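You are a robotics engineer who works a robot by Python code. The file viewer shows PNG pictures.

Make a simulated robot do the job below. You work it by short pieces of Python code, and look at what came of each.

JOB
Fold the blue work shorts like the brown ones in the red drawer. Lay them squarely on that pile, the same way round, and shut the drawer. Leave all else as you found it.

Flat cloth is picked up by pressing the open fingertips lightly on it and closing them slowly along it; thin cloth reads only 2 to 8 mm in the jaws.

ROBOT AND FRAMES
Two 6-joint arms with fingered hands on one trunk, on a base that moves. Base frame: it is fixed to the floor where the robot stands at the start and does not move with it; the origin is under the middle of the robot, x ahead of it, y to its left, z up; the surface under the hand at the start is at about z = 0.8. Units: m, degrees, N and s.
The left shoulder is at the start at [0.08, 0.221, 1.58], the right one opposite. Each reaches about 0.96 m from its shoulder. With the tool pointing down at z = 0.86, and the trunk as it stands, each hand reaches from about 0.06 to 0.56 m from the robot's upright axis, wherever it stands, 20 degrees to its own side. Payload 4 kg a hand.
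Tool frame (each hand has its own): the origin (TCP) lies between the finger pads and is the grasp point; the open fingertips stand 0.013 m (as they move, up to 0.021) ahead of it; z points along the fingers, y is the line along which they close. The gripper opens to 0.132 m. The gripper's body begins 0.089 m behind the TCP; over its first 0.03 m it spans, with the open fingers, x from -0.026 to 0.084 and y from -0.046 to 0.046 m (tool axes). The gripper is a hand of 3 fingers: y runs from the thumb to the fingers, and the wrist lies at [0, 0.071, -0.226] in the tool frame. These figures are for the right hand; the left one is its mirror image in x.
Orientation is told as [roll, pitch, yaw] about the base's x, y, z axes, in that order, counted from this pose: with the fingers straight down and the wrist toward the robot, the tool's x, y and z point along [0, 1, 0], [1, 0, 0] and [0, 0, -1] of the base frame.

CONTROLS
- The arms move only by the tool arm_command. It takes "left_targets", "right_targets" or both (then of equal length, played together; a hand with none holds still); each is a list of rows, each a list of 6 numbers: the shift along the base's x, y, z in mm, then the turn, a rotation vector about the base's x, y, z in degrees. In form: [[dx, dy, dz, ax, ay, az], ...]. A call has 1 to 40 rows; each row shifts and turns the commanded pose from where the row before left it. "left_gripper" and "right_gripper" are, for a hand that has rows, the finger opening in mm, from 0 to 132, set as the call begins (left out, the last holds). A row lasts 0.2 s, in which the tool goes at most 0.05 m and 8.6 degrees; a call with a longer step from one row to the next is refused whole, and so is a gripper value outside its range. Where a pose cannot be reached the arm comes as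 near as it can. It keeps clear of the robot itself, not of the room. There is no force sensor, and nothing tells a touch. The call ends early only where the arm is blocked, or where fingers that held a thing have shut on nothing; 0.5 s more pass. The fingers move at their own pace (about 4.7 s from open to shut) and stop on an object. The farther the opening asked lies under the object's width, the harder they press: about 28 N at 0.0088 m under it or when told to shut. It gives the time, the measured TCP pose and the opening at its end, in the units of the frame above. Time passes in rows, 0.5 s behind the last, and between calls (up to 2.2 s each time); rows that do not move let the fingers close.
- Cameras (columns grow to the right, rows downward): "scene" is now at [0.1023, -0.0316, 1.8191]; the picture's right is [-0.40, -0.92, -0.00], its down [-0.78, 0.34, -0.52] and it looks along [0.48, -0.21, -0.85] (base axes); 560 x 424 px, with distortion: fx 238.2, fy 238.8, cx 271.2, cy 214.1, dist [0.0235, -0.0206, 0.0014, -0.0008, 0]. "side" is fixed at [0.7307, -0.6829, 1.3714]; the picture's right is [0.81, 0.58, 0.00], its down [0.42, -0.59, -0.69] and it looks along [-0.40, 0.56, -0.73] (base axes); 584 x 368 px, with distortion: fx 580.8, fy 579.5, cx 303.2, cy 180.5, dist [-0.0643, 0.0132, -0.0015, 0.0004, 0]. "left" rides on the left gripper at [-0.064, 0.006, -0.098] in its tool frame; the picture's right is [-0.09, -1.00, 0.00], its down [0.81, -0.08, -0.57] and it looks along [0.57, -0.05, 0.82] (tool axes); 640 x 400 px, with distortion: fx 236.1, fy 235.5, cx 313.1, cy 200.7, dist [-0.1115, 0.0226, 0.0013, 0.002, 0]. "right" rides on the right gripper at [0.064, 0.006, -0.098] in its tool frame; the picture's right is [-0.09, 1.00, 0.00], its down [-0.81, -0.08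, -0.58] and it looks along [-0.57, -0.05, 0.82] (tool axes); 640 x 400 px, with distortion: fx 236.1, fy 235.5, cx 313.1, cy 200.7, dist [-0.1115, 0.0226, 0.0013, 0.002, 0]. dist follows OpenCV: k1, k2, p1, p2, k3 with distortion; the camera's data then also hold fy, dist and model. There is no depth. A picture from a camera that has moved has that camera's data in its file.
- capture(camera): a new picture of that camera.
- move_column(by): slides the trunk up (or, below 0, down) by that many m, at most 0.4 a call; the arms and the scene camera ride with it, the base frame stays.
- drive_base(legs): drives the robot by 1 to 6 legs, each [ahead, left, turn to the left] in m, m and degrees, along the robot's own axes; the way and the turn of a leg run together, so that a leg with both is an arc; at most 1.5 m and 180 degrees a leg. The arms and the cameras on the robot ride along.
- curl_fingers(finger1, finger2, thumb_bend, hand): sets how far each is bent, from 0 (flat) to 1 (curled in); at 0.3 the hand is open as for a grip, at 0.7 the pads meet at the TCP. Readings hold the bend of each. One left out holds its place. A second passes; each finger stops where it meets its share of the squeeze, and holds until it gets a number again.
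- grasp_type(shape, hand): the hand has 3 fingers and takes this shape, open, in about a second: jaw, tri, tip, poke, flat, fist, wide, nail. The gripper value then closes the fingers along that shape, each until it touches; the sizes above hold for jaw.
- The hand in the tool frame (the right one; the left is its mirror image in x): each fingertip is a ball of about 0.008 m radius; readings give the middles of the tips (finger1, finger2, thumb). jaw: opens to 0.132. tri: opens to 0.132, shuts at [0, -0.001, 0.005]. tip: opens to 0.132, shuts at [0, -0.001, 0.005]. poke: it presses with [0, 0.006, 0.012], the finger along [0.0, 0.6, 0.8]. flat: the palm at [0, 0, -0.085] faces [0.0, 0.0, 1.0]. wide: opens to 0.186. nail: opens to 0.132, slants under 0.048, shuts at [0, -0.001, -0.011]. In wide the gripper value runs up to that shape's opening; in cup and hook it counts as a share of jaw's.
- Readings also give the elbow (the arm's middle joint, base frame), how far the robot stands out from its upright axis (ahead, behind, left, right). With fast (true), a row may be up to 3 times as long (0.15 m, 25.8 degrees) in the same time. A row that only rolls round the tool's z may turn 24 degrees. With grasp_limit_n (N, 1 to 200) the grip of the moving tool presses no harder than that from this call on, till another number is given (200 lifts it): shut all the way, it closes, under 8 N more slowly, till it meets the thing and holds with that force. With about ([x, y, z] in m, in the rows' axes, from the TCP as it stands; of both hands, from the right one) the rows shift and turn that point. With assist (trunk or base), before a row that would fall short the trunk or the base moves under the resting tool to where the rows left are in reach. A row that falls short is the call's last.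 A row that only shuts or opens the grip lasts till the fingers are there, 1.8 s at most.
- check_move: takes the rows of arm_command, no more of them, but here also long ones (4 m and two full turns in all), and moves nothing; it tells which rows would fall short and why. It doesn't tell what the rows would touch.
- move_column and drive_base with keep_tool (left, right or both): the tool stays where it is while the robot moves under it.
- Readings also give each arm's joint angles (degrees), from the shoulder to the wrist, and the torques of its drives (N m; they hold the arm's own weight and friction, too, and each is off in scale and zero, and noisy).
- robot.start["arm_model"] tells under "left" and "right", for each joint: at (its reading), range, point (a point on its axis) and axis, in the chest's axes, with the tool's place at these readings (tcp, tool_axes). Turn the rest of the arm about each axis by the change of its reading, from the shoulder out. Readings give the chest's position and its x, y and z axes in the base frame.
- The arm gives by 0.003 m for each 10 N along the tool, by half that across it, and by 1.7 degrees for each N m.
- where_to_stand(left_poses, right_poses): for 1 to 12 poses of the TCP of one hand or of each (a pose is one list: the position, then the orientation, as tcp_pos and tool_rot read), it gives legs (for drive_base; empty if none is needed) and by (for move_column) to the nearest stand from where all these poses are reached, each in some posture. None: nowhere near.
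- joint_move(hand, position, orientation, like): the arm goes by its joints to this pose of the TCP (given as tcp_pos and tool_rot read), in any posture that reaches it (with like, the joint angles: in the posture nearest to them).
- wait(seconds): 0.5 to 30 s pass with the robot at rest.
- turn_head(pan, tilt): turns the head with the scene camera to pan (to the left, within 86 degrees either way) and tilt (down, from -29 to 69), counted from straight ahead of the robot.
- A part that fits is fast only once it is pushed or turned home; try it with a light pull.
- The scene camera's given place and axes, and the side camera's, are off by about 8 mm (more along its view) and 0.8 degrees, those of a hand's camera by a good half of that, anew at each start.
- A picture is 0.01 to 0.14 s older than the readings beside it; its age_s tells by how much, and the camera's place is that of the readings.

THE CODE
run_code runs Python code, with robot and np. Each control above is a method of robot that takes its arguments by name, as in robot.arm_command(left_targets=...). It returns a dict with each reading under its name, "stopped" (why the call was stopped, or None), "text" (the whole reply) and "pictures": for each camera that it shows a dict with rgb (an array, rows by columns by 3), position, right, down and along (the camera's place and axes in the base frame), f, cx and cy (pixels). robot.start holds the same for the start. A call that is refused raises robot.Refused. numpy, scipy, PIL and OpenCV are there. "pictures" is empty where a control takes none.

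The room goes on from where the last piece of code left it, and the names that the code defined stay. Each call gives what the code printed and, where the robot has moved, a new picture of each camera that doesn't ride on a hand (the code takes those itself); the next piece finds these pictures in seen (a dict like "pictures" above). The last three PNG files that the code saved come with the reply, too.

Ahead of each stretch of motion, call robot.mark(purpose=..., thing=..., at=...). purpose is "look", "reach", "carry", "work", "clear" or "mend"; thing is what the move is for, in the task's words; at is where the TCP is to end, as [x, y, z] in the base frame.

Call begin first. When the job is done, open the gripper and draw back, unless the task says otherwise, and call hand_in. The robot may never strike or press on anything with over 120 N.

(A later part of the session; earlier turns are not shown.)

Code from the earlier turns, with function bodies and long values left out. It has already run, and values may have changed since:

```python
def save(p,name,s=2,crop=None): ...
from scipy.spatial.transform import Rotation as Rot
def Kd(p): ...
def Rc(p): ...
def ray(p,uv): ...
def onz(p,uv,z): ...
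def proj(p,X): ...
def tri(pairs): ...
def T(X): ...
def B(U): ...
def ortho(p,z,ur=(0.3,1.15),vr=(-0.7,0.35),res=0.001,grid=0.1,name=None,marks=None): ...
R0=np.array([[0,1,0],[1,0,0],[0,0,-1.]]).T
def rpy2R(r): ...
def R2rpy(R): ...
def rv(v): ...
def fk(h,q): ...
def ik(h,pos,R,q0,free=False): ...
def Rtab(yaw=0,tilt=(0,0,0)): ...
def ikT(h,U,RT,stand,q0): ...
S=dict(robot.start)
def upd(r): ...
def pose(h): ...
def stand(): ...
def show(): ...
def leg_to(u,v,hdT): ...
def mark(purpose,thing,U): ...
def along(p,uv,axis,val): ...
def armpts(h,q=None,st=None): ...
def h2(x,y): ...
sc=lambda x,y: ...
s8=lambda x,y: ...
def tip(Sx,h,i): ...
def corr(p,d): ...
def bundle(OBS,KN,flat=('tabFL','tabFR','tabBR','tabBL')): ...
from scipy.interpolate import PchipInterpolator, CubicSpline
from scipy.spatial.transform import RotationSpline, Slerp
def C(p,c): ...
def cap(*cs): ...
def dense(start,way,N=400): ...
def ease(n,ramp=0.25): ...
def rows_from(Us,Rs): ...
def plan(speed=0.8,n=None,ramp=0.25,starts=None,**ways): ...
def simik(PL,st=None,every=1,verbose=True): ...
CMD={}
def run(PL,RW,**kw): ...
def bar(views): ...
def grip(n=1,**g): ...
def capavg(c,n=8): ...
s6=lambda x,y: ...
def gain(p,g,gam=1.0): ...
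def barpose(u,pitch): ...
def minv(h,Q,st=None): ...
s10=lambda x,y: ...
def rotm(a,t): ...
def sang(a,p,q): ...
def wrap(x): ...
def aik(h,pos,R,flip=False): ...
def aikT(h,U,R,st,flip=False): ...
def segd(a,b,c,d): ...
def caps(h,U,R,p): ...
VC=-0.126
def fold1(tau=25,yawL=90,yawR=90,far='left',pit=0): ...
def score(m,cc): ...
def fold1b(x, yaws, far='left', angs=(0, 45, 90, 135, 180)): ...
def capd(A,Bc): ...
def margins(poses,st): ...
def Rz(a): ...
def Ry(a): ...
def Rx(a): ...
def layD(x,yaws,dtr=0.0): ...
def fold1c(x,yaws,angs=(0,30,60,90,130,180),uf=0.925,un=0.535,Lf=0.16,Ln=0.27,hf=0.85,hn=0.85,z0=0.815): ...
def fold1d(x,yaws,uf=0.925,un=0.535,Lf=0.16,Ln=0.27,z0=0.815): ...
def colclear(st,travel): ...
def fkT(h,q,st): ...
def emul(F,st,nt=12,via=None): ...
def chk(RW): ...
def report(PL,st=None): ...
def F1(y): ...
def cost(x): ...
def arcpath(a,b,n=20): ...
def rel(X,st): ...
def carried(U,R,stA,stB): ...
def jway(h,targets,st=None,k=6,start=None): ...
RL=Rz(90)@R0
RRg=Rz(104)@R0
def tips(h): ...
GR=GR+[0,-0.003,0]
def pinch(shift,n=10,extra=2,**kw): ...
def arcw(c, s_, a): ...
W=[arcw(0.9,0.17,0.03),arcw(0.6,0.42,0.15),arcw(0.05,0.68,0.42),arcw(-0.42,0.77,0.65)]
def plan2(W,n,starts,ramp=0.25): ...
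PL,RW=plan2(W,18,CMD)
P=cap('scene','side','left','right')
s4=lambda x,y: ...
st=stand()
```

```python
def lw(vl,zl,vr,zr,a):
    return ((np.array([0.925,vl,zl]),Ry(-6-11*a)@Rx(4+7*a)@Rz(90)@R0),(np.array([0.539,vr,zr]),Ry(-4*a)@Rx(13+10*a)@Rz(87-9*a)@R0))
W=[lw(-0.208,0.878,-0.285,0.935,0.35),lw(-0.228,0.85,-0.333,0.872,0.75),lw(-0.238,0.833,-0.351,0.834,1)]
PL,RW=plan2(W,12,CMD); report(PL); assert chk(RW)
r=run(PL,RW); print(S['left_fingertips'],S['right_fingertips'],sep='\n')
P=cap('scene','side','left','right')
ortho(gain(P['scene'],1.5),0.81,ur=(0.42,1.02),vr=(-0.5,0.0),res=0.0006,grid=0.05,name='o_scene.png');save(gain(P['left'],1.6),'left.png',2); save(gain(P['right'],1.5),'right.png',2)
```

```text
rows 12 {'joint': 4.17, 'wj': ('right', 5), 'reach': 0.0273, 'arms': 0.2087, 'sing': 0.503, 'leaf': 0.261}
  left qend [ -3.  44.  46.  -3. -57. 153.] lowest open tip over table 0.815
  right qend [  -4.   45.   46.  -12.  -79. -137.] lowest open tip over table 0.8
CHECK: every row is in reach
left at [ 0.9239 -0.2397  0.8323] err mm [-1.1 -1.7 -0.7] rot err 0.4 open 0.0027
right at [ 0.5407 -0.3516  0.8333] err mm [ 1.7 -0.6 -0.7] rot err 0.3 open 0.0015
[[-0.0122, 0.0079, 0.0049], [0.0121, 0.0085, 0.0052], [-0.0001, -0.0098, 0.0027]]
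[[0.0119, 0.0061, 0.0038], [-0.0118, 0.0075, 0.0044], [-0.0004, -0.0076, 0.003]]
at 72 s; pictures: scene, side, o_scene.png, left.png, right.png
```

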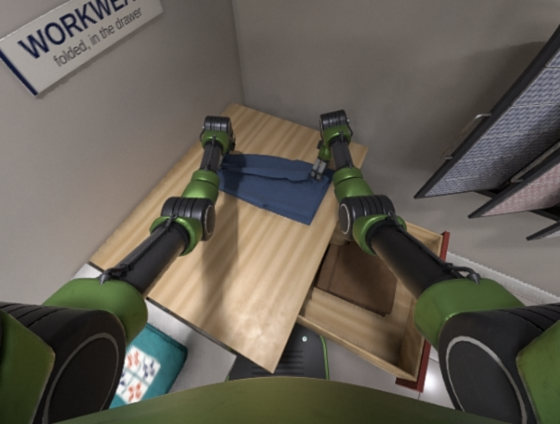

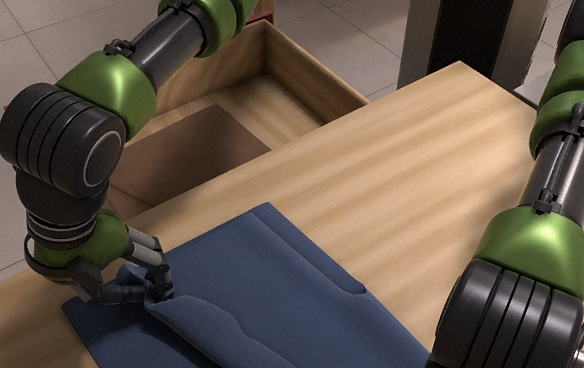

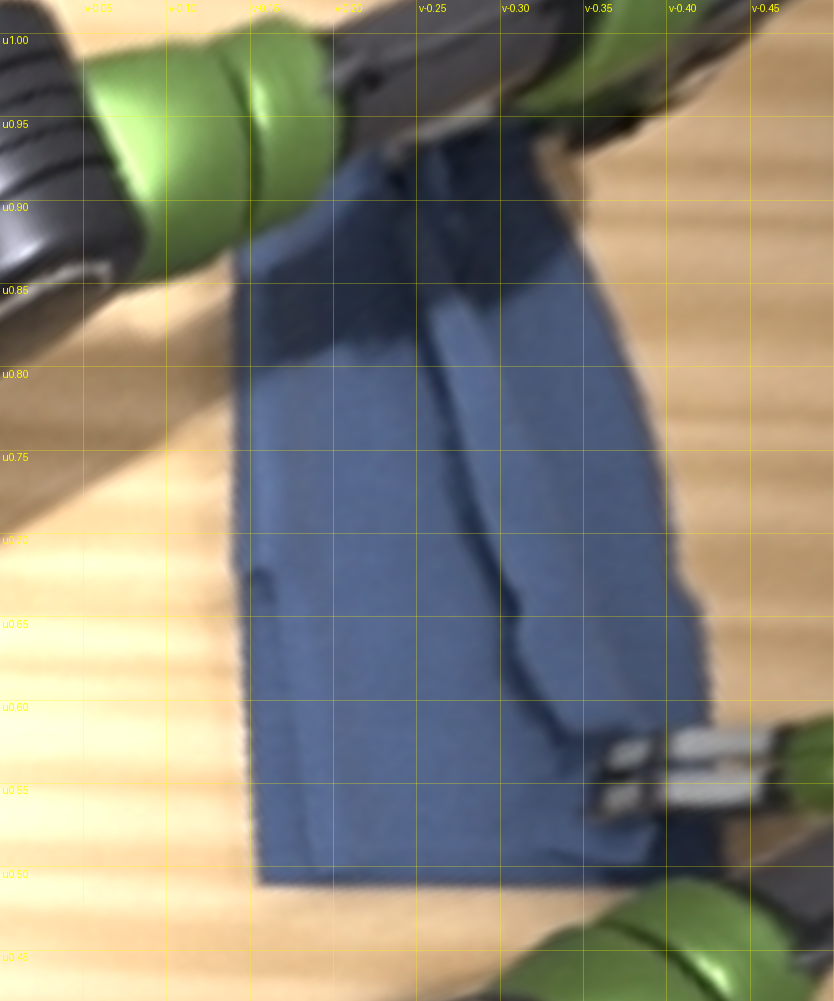

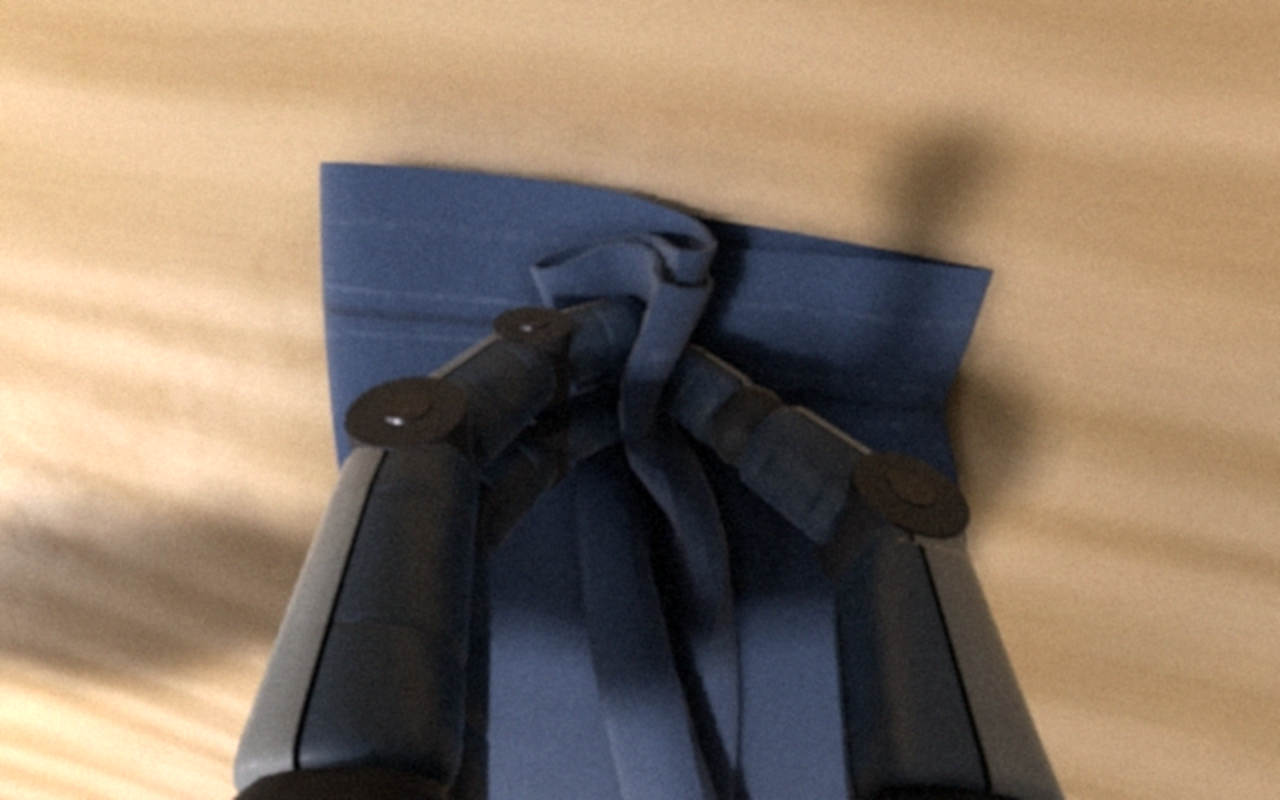

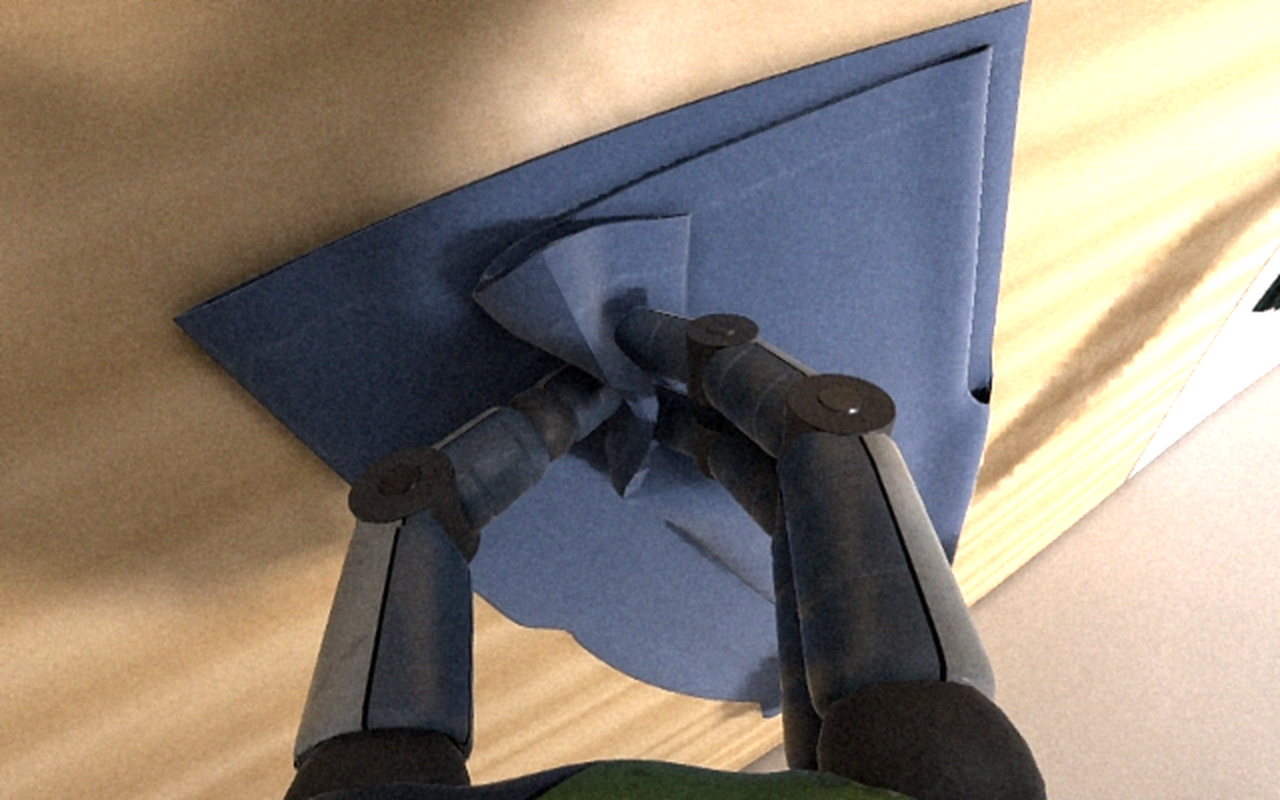

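```python
P9=P
print('lower leg inner/outer',T(onz(P['right'],[h2(1030,2),h2(174,320)],0.804)))
print('upper leg inner',T(onz(P['right'],[h2(989,46),h2(970,385)],0.810)),'crotch',T(onz(P['right'],[h2(990,398)],0.807)))
print('upper hem',T(onz(P['right'],[h2(800,113),h2(570,212)],0.811)))
print('waist fold',T(onz(P['left'],[h2(321,163),h2(328,330),h2(337,465)],0.81)),'right corner',T(onz(P['left'],[h2(992,268)],0.81)))
print('side',T(onz(P['side'],[(269,202),(250,210),(368,291),(62,305)],0.807)))
save(gain(P['side'],1.6),'side.png',3,(40,170,440,368))
```

```text
lower leg inner/outer [[ 0.4898 -0.1605  0.804 ]
 [ 0.4872 -0.4399  0.804 ]]
upper leg inner [[ 0.4978 -0.1887  0.81  ]
 [ 0.6617 -0.1625  0.81  ]] crotch [ 0.6905 -0.1329  0.807 ]
upper hem [[ 0.4984 -0.2716  0.811 ]
 [ 0.5011 -0.3445  0.811 ]]
waist fold [[ 0.9703 -0.131   0.81  ]
 [ 0.9185 -0.1322  0.81  ]
 [ 0.8686 -0.1322  0.81  ]] right corner [ 0.9666 -0.3225  0.81  ]
side [[ 0.4925 -0.1582  0.807 ]
 [ 0.4897 -0.186   0.807 ]
 [ 0.6735 -0.1411  0.807 ]
 [ 0.486  -0.4384  0.807 ]]
at 72 s; pictures: side.png
```

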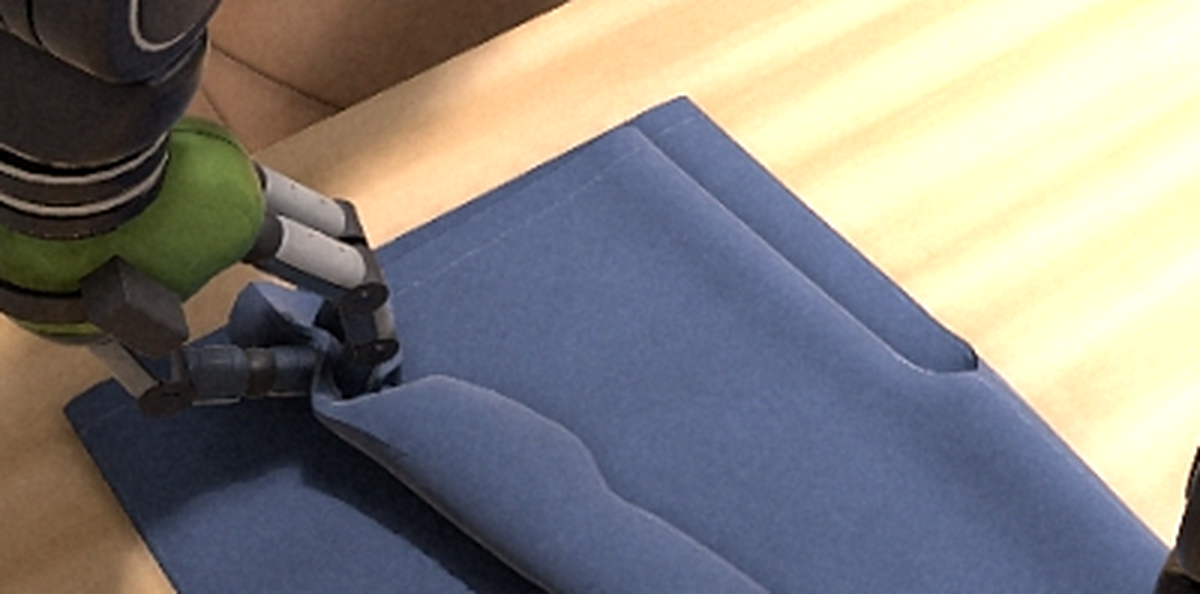

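```python
def lw2(vl,zl,vr,zr,a,ur=0.535):
    return ((np.array([0.924,vl,zl]),Ry(-6-11*a)@Rx(4+9*a)@Rz(90)@R0),(np.array([ur,vr,zr]),Ry(-8+4*a)@Rx(12+14*a)@Rz(88-6*a)@R0))
W=[lw2(-0.218,0.868,-0.305,0.90,0.7),lw2(-0.19,0.897,-0.235,0.968,0.3),lw2(-0.168,0.908,-0.182,0.984,0)]
PL,RW=plan2(W,11,CMD); report(PL); assert chk(RW)
mark('mend','blue work shorts, lengthwise fold',[0.535,-0.322,0.834])
r=run(PL,RW)
P=cap('scene','side','left','right')
ortho(gain(P['scene'],1.5),0.81,ur=(0.42,1.02),vr=(-0.5,0.0),res=0.0006,grid=0.05,name='o_scene.png'); save(gain(P['right'],1.5),'right.png',2)
```

```text
rows 11 {'joint': 6.28, 'wj': ('right', 5), 'reach': 0.0278, 'arms': 0.2087, 'sing': 0.44, 'leaf': 0.261}
  left qend [  5.  32.  80.  14. -78. 148.] lowest open tip over table 0.815
  right qend [ -15.   21.  114.  -14. -109. -142.] lowest open tip over table 0.8
CHECK: every row is in reach
left at [ 0.9235 -0.1683  0.9076] err mm [-0.5 -0.3 -0.4] rot err 0.1 open 0.0027
right at [ 0.5355 -0.1825  0.983 ] err mm [ 0.5 -0.5 -1. ] rot err 0.3 open 0.0013
at 75 s; pictures: scene, side, o_scene.png, right.png
```

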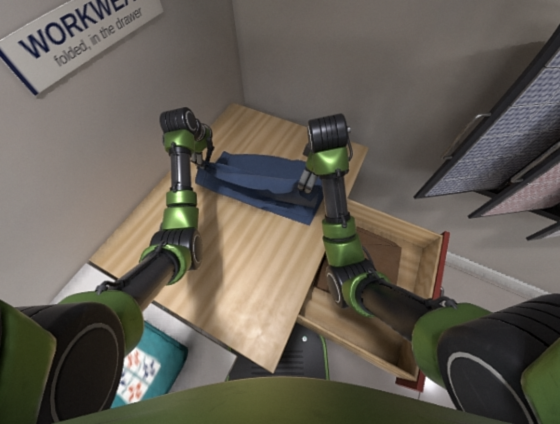

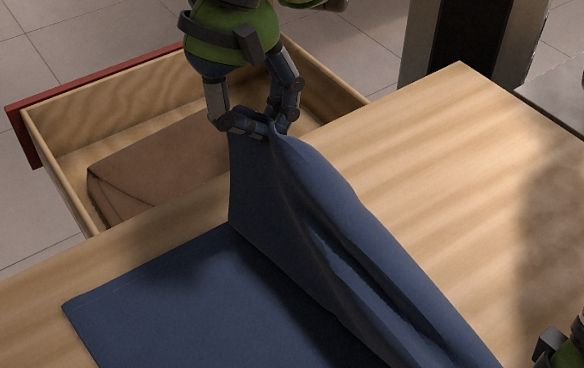

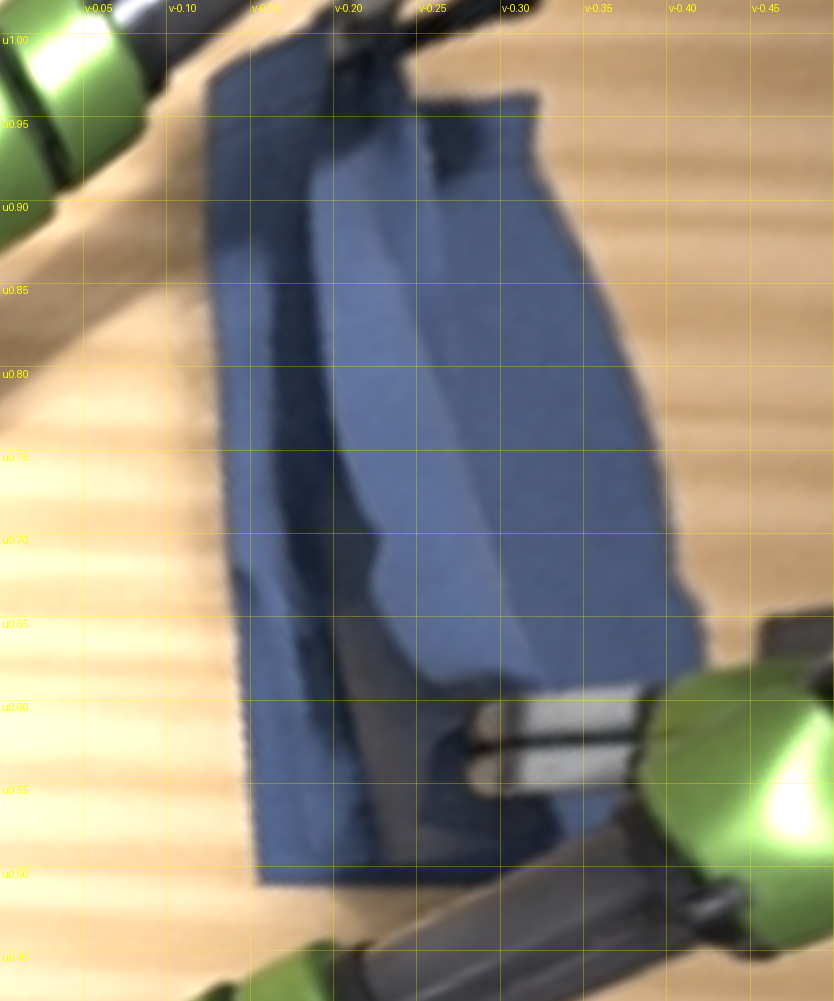

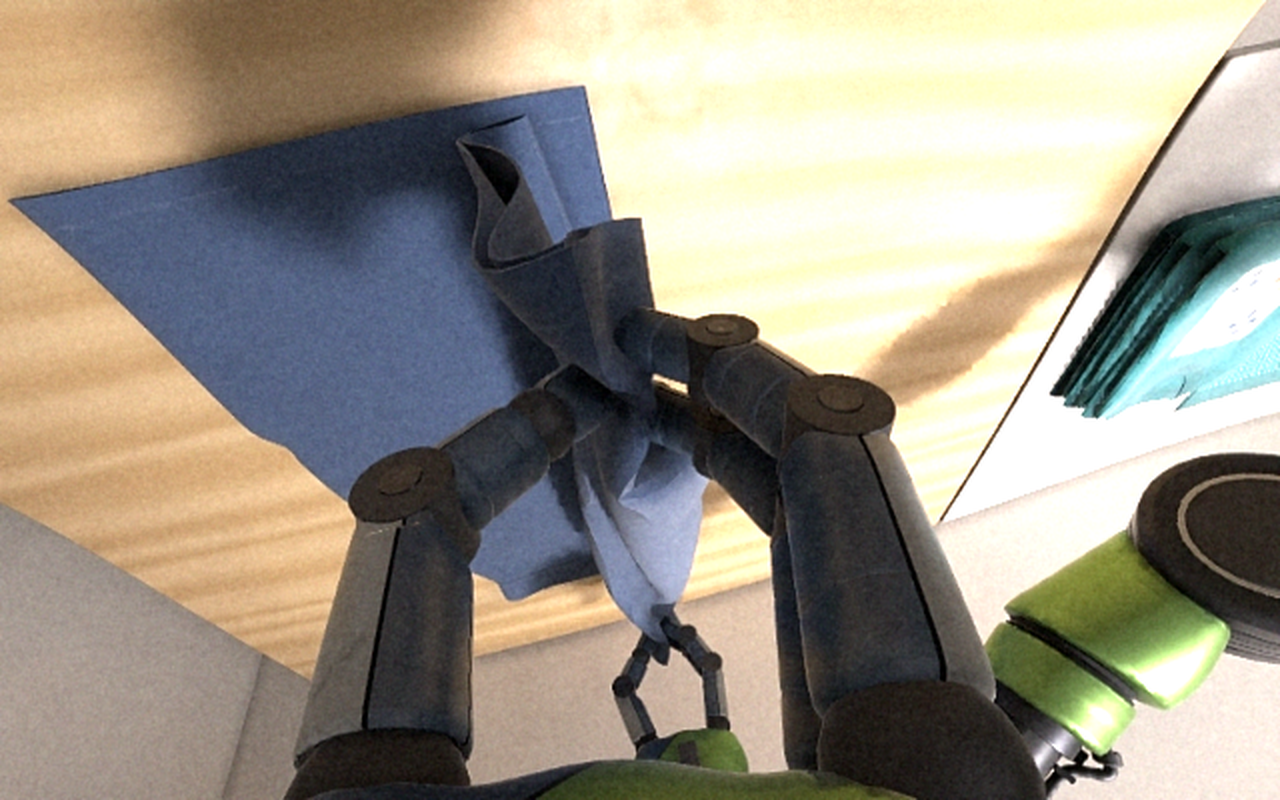

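```python
W=[((np.array([0.924,-0.163,0.912]),Ry(-6)@Rx(4)@Rz(90)@R0),(np.array([0.533,-0.158,1.02]),Ry(-14)@Rx(8)@Rz(88)@R0))]
PL,RW=plan2(W,4,CMD); report(PL); assert chk(RW)
r=run(PL,RW)
P=cap('scene','side','left','right')
ortho(gain(P['scene'],1.5),0.81,ur=(0.42,1.02),vr=(-0.5,0.0),res=0.0006,grid=0.05,name='o_scene.png'); save(gain(P['right'],1.5),'right.png',2); save(gain(P['side'],1.6),'side.png',3,(40,70,440,368))
```

```text
rows 4 {'joint': 4.51, 'wj': ('right', 5), 'reach': 0.119, 'arms': 0.2508, 'sing': 0.394, 'leaf': 0.355}
  left qend [  5.  32.  81.  14. -79. 148.] lowest open tip over table 0.898
  right qend [ -16.   19.  124.  -14. -110. -140.] lowest open tip over table 0.963
CHECK: every row is in reach
left at [ 0.9233 -0.1636  0.912 ] err mm [-0.7 -0.6 -0. ] rot err 0.2 open 0.0027
right at [ 0.5337 -0.1587  1.0187] err mm [ 0.7 -0.7 -1.3] rot err 0.2 open 0.0013
at 77 s; pictures: scene, side, o_scene.png, right.png, side.png
```

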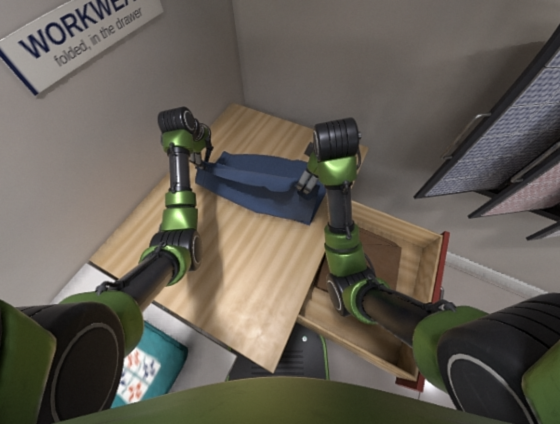

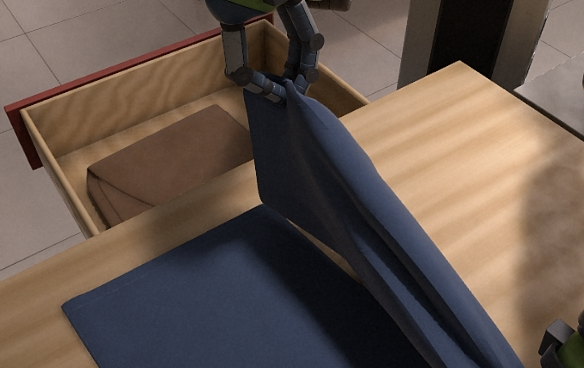

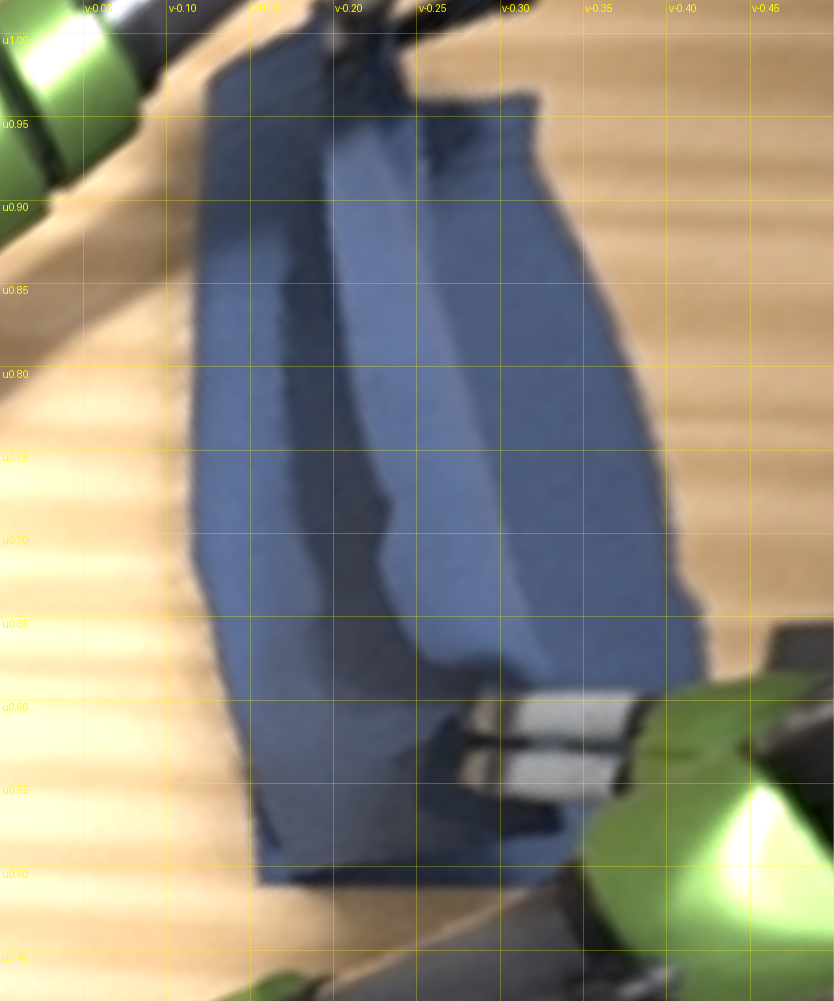

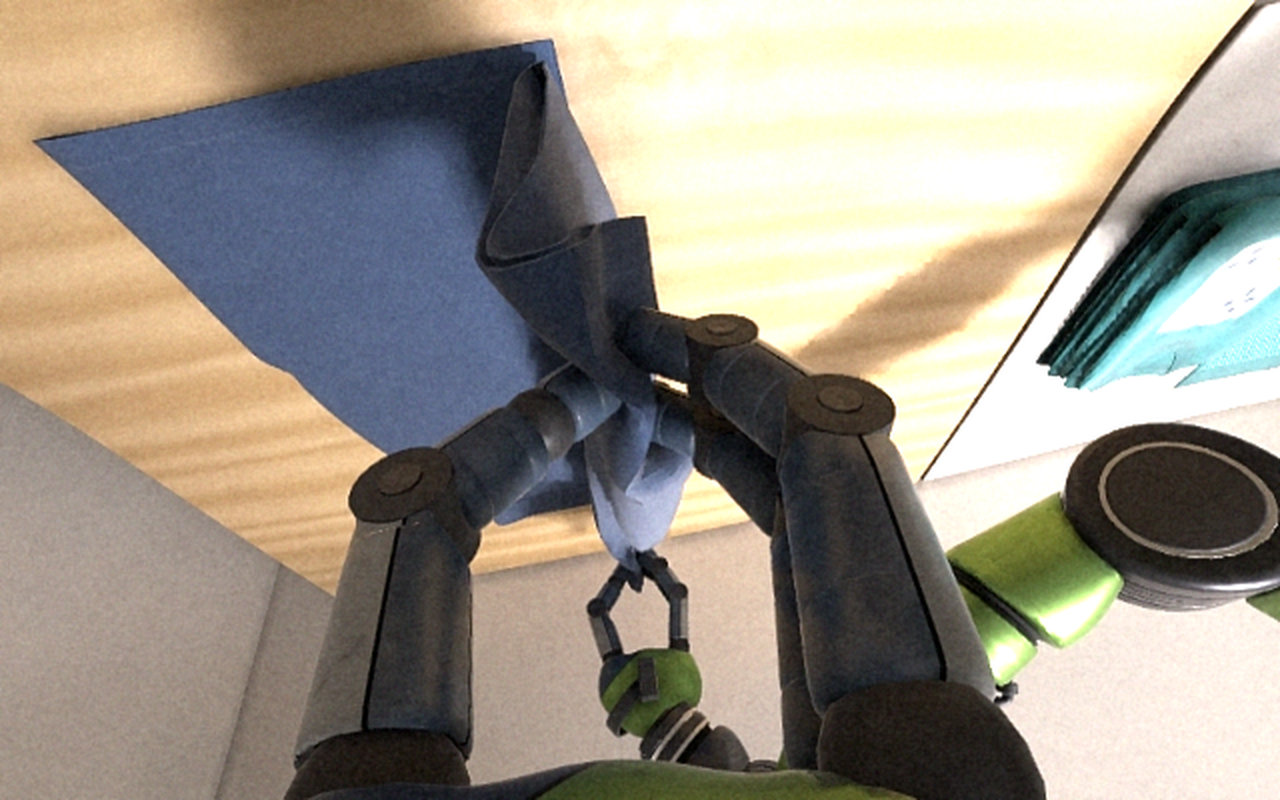

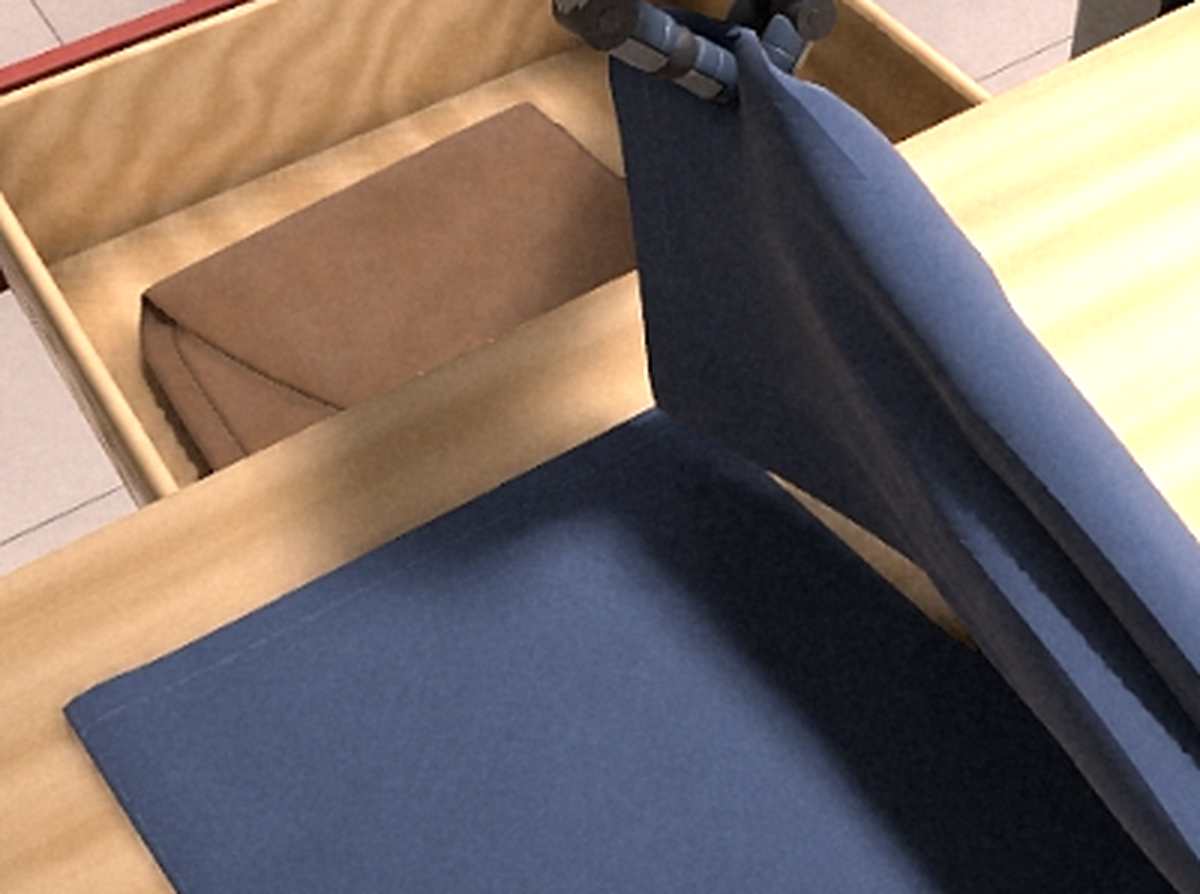

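```python
W=[((np.array([0.924,-0.168,0.903]),Ry(-6)@Rx(4)@Rz(90)@R0),(np.array([0.533,-0.168,0.992]),Ry(-11)@Rx(11)@Rz(88)@R0)),
   lw2(-0.187,0.885,-0.212,0.948,0.25),lw2(-0.212,0.857,-0.275,0.885,0.65),lw2(-0.232,0.833,-0.324,0.835,1)]
PL,RW=plan2(W,15,CMD); report(PL); assert chk(RW)
mark('work','blue work shorts, lengthwise fold',[0.535,-0.324,0.835])
r=run(PL,RW)
P=cap('scene','side','left','right')
ortho(gain(P['scene'],1.5),0.81,ur=(0.42,1.02),vr=(-0.5,0.0),res=0.0006,grid=0.05,name='o_scene.png'); save(gain(P['right'],1.5),'right.png',2); save(gain(P['left'],1.6),'left.png',2)
```

```text
rows 15 {'joint': 4.52, 'wj': ('right', 5), 'reach': 0.0258, 'arms': 0.2078, 'sing': 0.394, 'leaf': 0.264}
  left qend [ -3.  45.  45.  -4. -58. 154.] lowest open tip over table 0.812
  right qend [  -4.   40.   54.   -8.  -83. -142.] lowest open tip over table 0.797
CHECK: every row is in reach
left at [ 0.9232 -0.2327  0.8329] err mm [-0.8 -0.7 -0.1] rot err 0.3 open 0.0027
right at [ 0.5359 -0.3255  0.8344] err mm [ 0.9 -1.5 -0.6] rot err 0.6 open 0.0013
at 82 s; pictures: scene, side, o_scene.png, right.png, left.png
```

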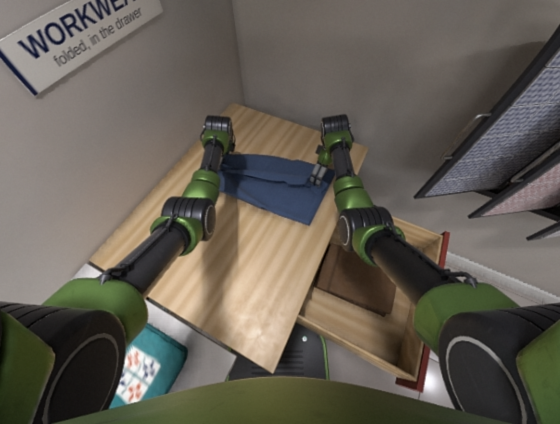

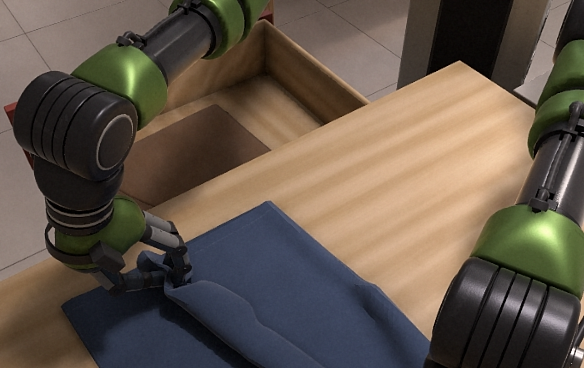

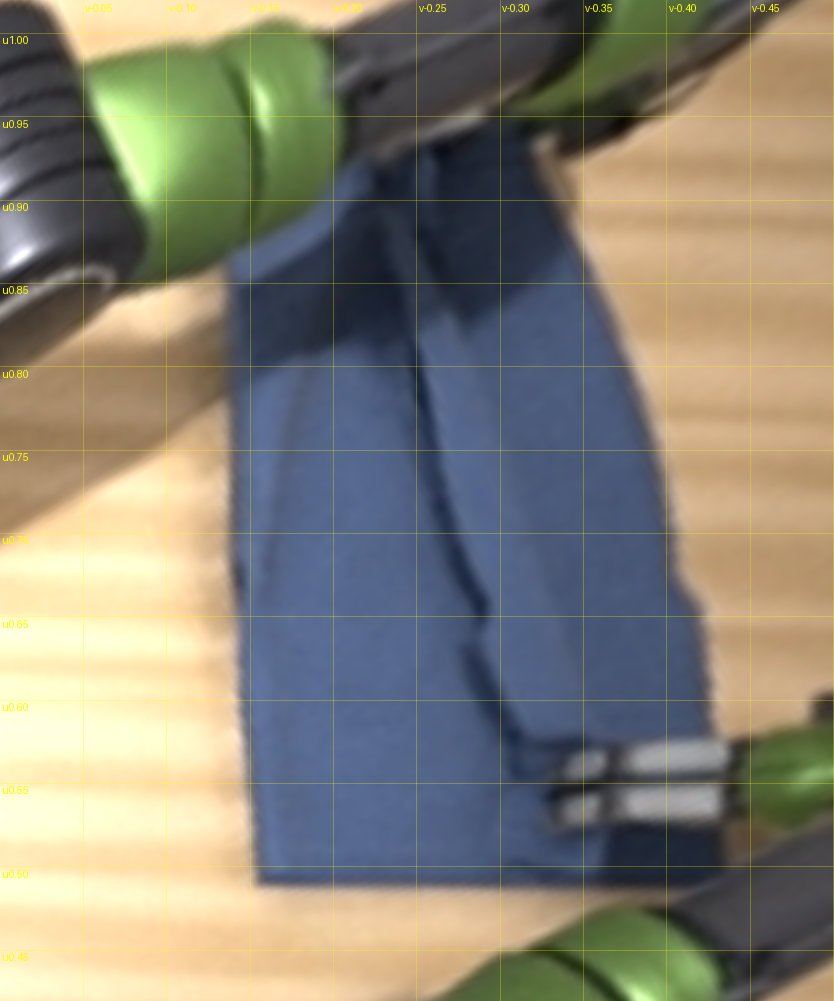

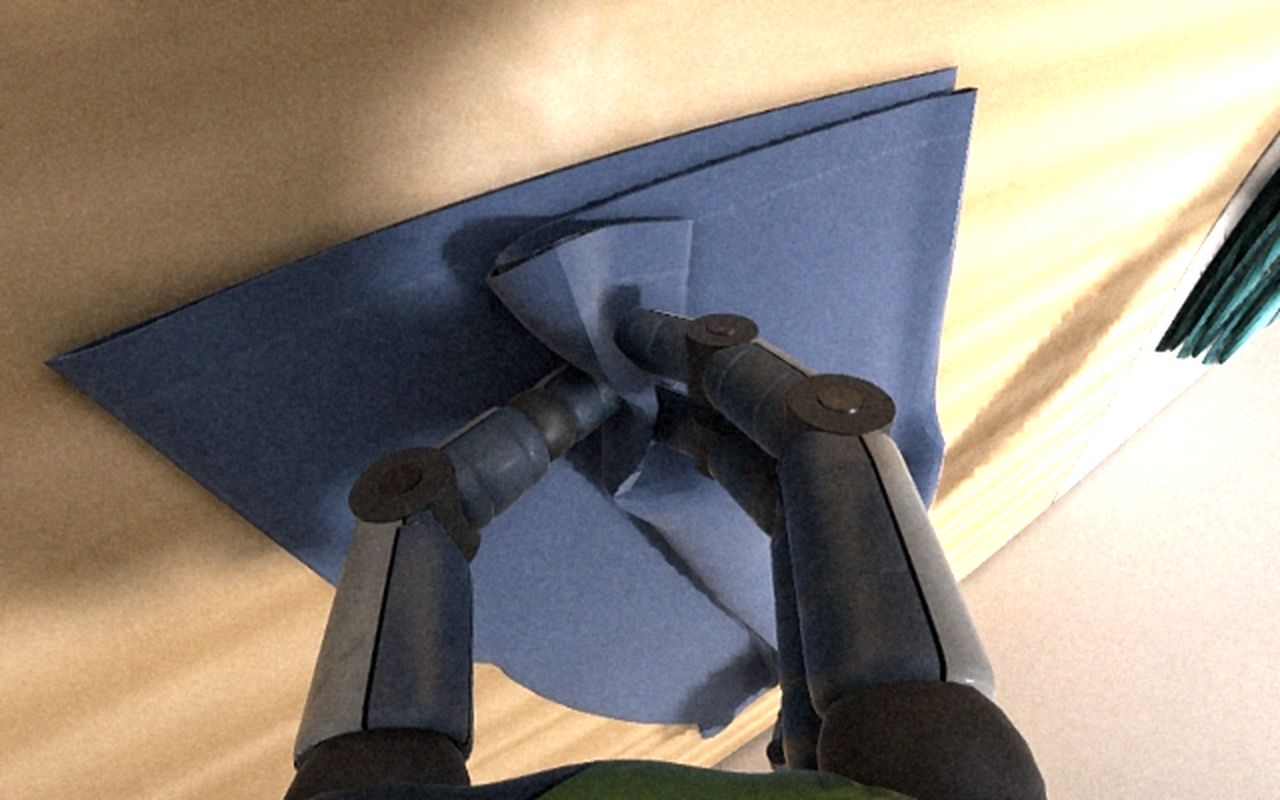

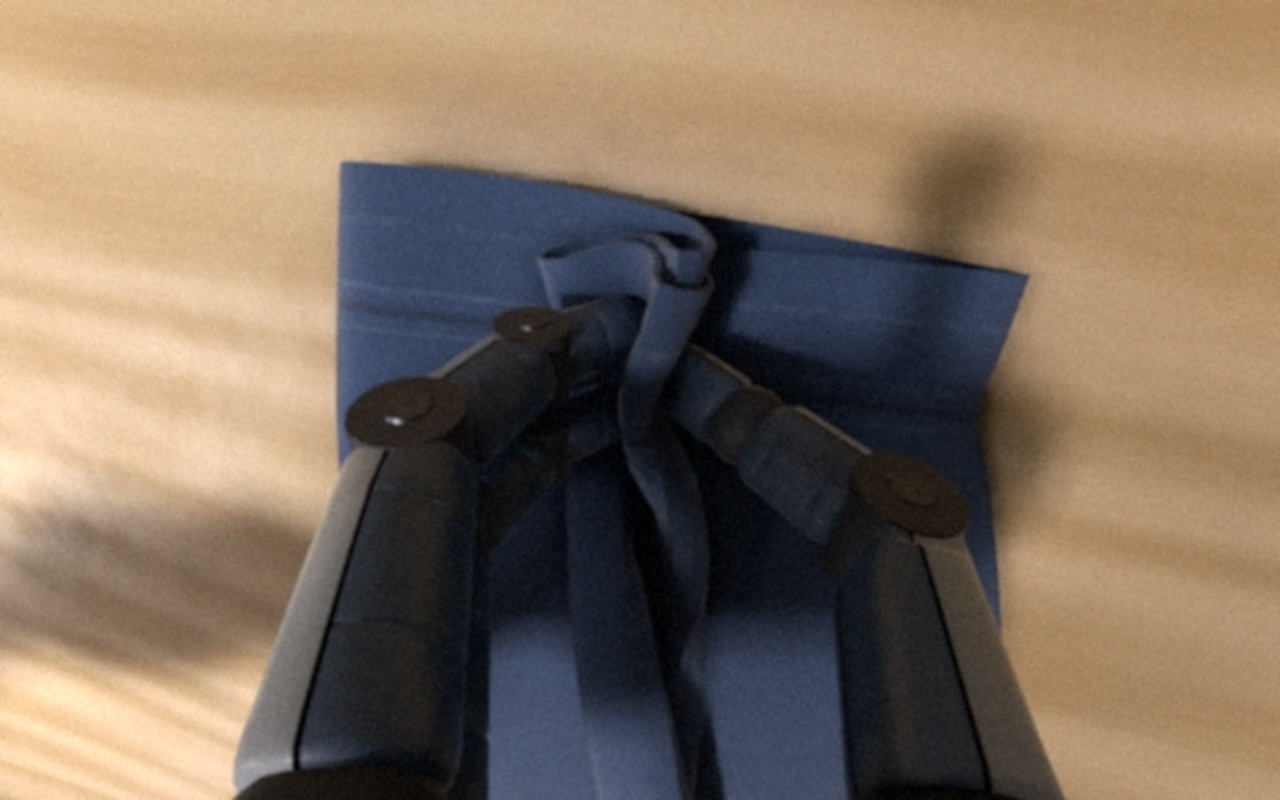

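```python
def l3(vl,zl,rl,vr,zr,rr):
    return ((np.array([0.924,vl,zl]),Ry(-17)@Rx(rl)@Rz(90)@R0),(np.array([0.537,vr,zr]),Ry(-4)@Rx(rr)@Rz(84)@R0))
W=[l3(-0.255,0.836,7,-0.35,0.837,18),l3(-0.295,0.838,-3,-0.40,0.838,6),l3(-0.325,0.85,-9,-0.44,0.848,-3),l3(-0.335,0.895,-9,-0.455,0.895,-5)]
PL,RW=plan2(W,14,CMD); report(PL)
for h in RW: RW[h]=[[0]*6]*3+RW[h]
assert chk(RW)
mark('work','blue work shorts, edge of the fold',[0.537,-0.455,0.895])
r=run(PL,RW,left_gripper=36,right_gripper=36)
P=cap('scene','side','left','right')
ortho(gain(P['scene'],1.5),0.81,ur=(0.42,1.02),vr=(-0.5,0.0),res=0.0006,grid=0.05,name='o_scene.png'); save(gain(P['right'],1.5),'right.png',2); save(gain(P['left'],1.6),'left.png',2)
```

```text
rows 14 {'joint': 18.27, 'wj': ('left', 6), 'reach': 0.0166, 'arms': 0.2068, 'sing': 0.609, 'leaf': 0.242}
  left qend [ -3.  48.  44.  10. -42. 144.] lowest open tip over table 0.812
  right qend [  -4.   42.   59.  -25.  -63. -138.] lowest open tip over table 0.797
CHECK: every row is in reach
left at [ 0.9244 -0.3355  0.8952] err mm [ 0.4 -0.5  0.2] rot err 0.3 open 0.0361
right at [ 0.5368 -0.4563  0.894 ] err mm [-0.2 -1.3 -1. ] rot err 0.3 open 0.0369
at 87 s; pictures: scene, side, o_scene.png, right.png, left.png
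```

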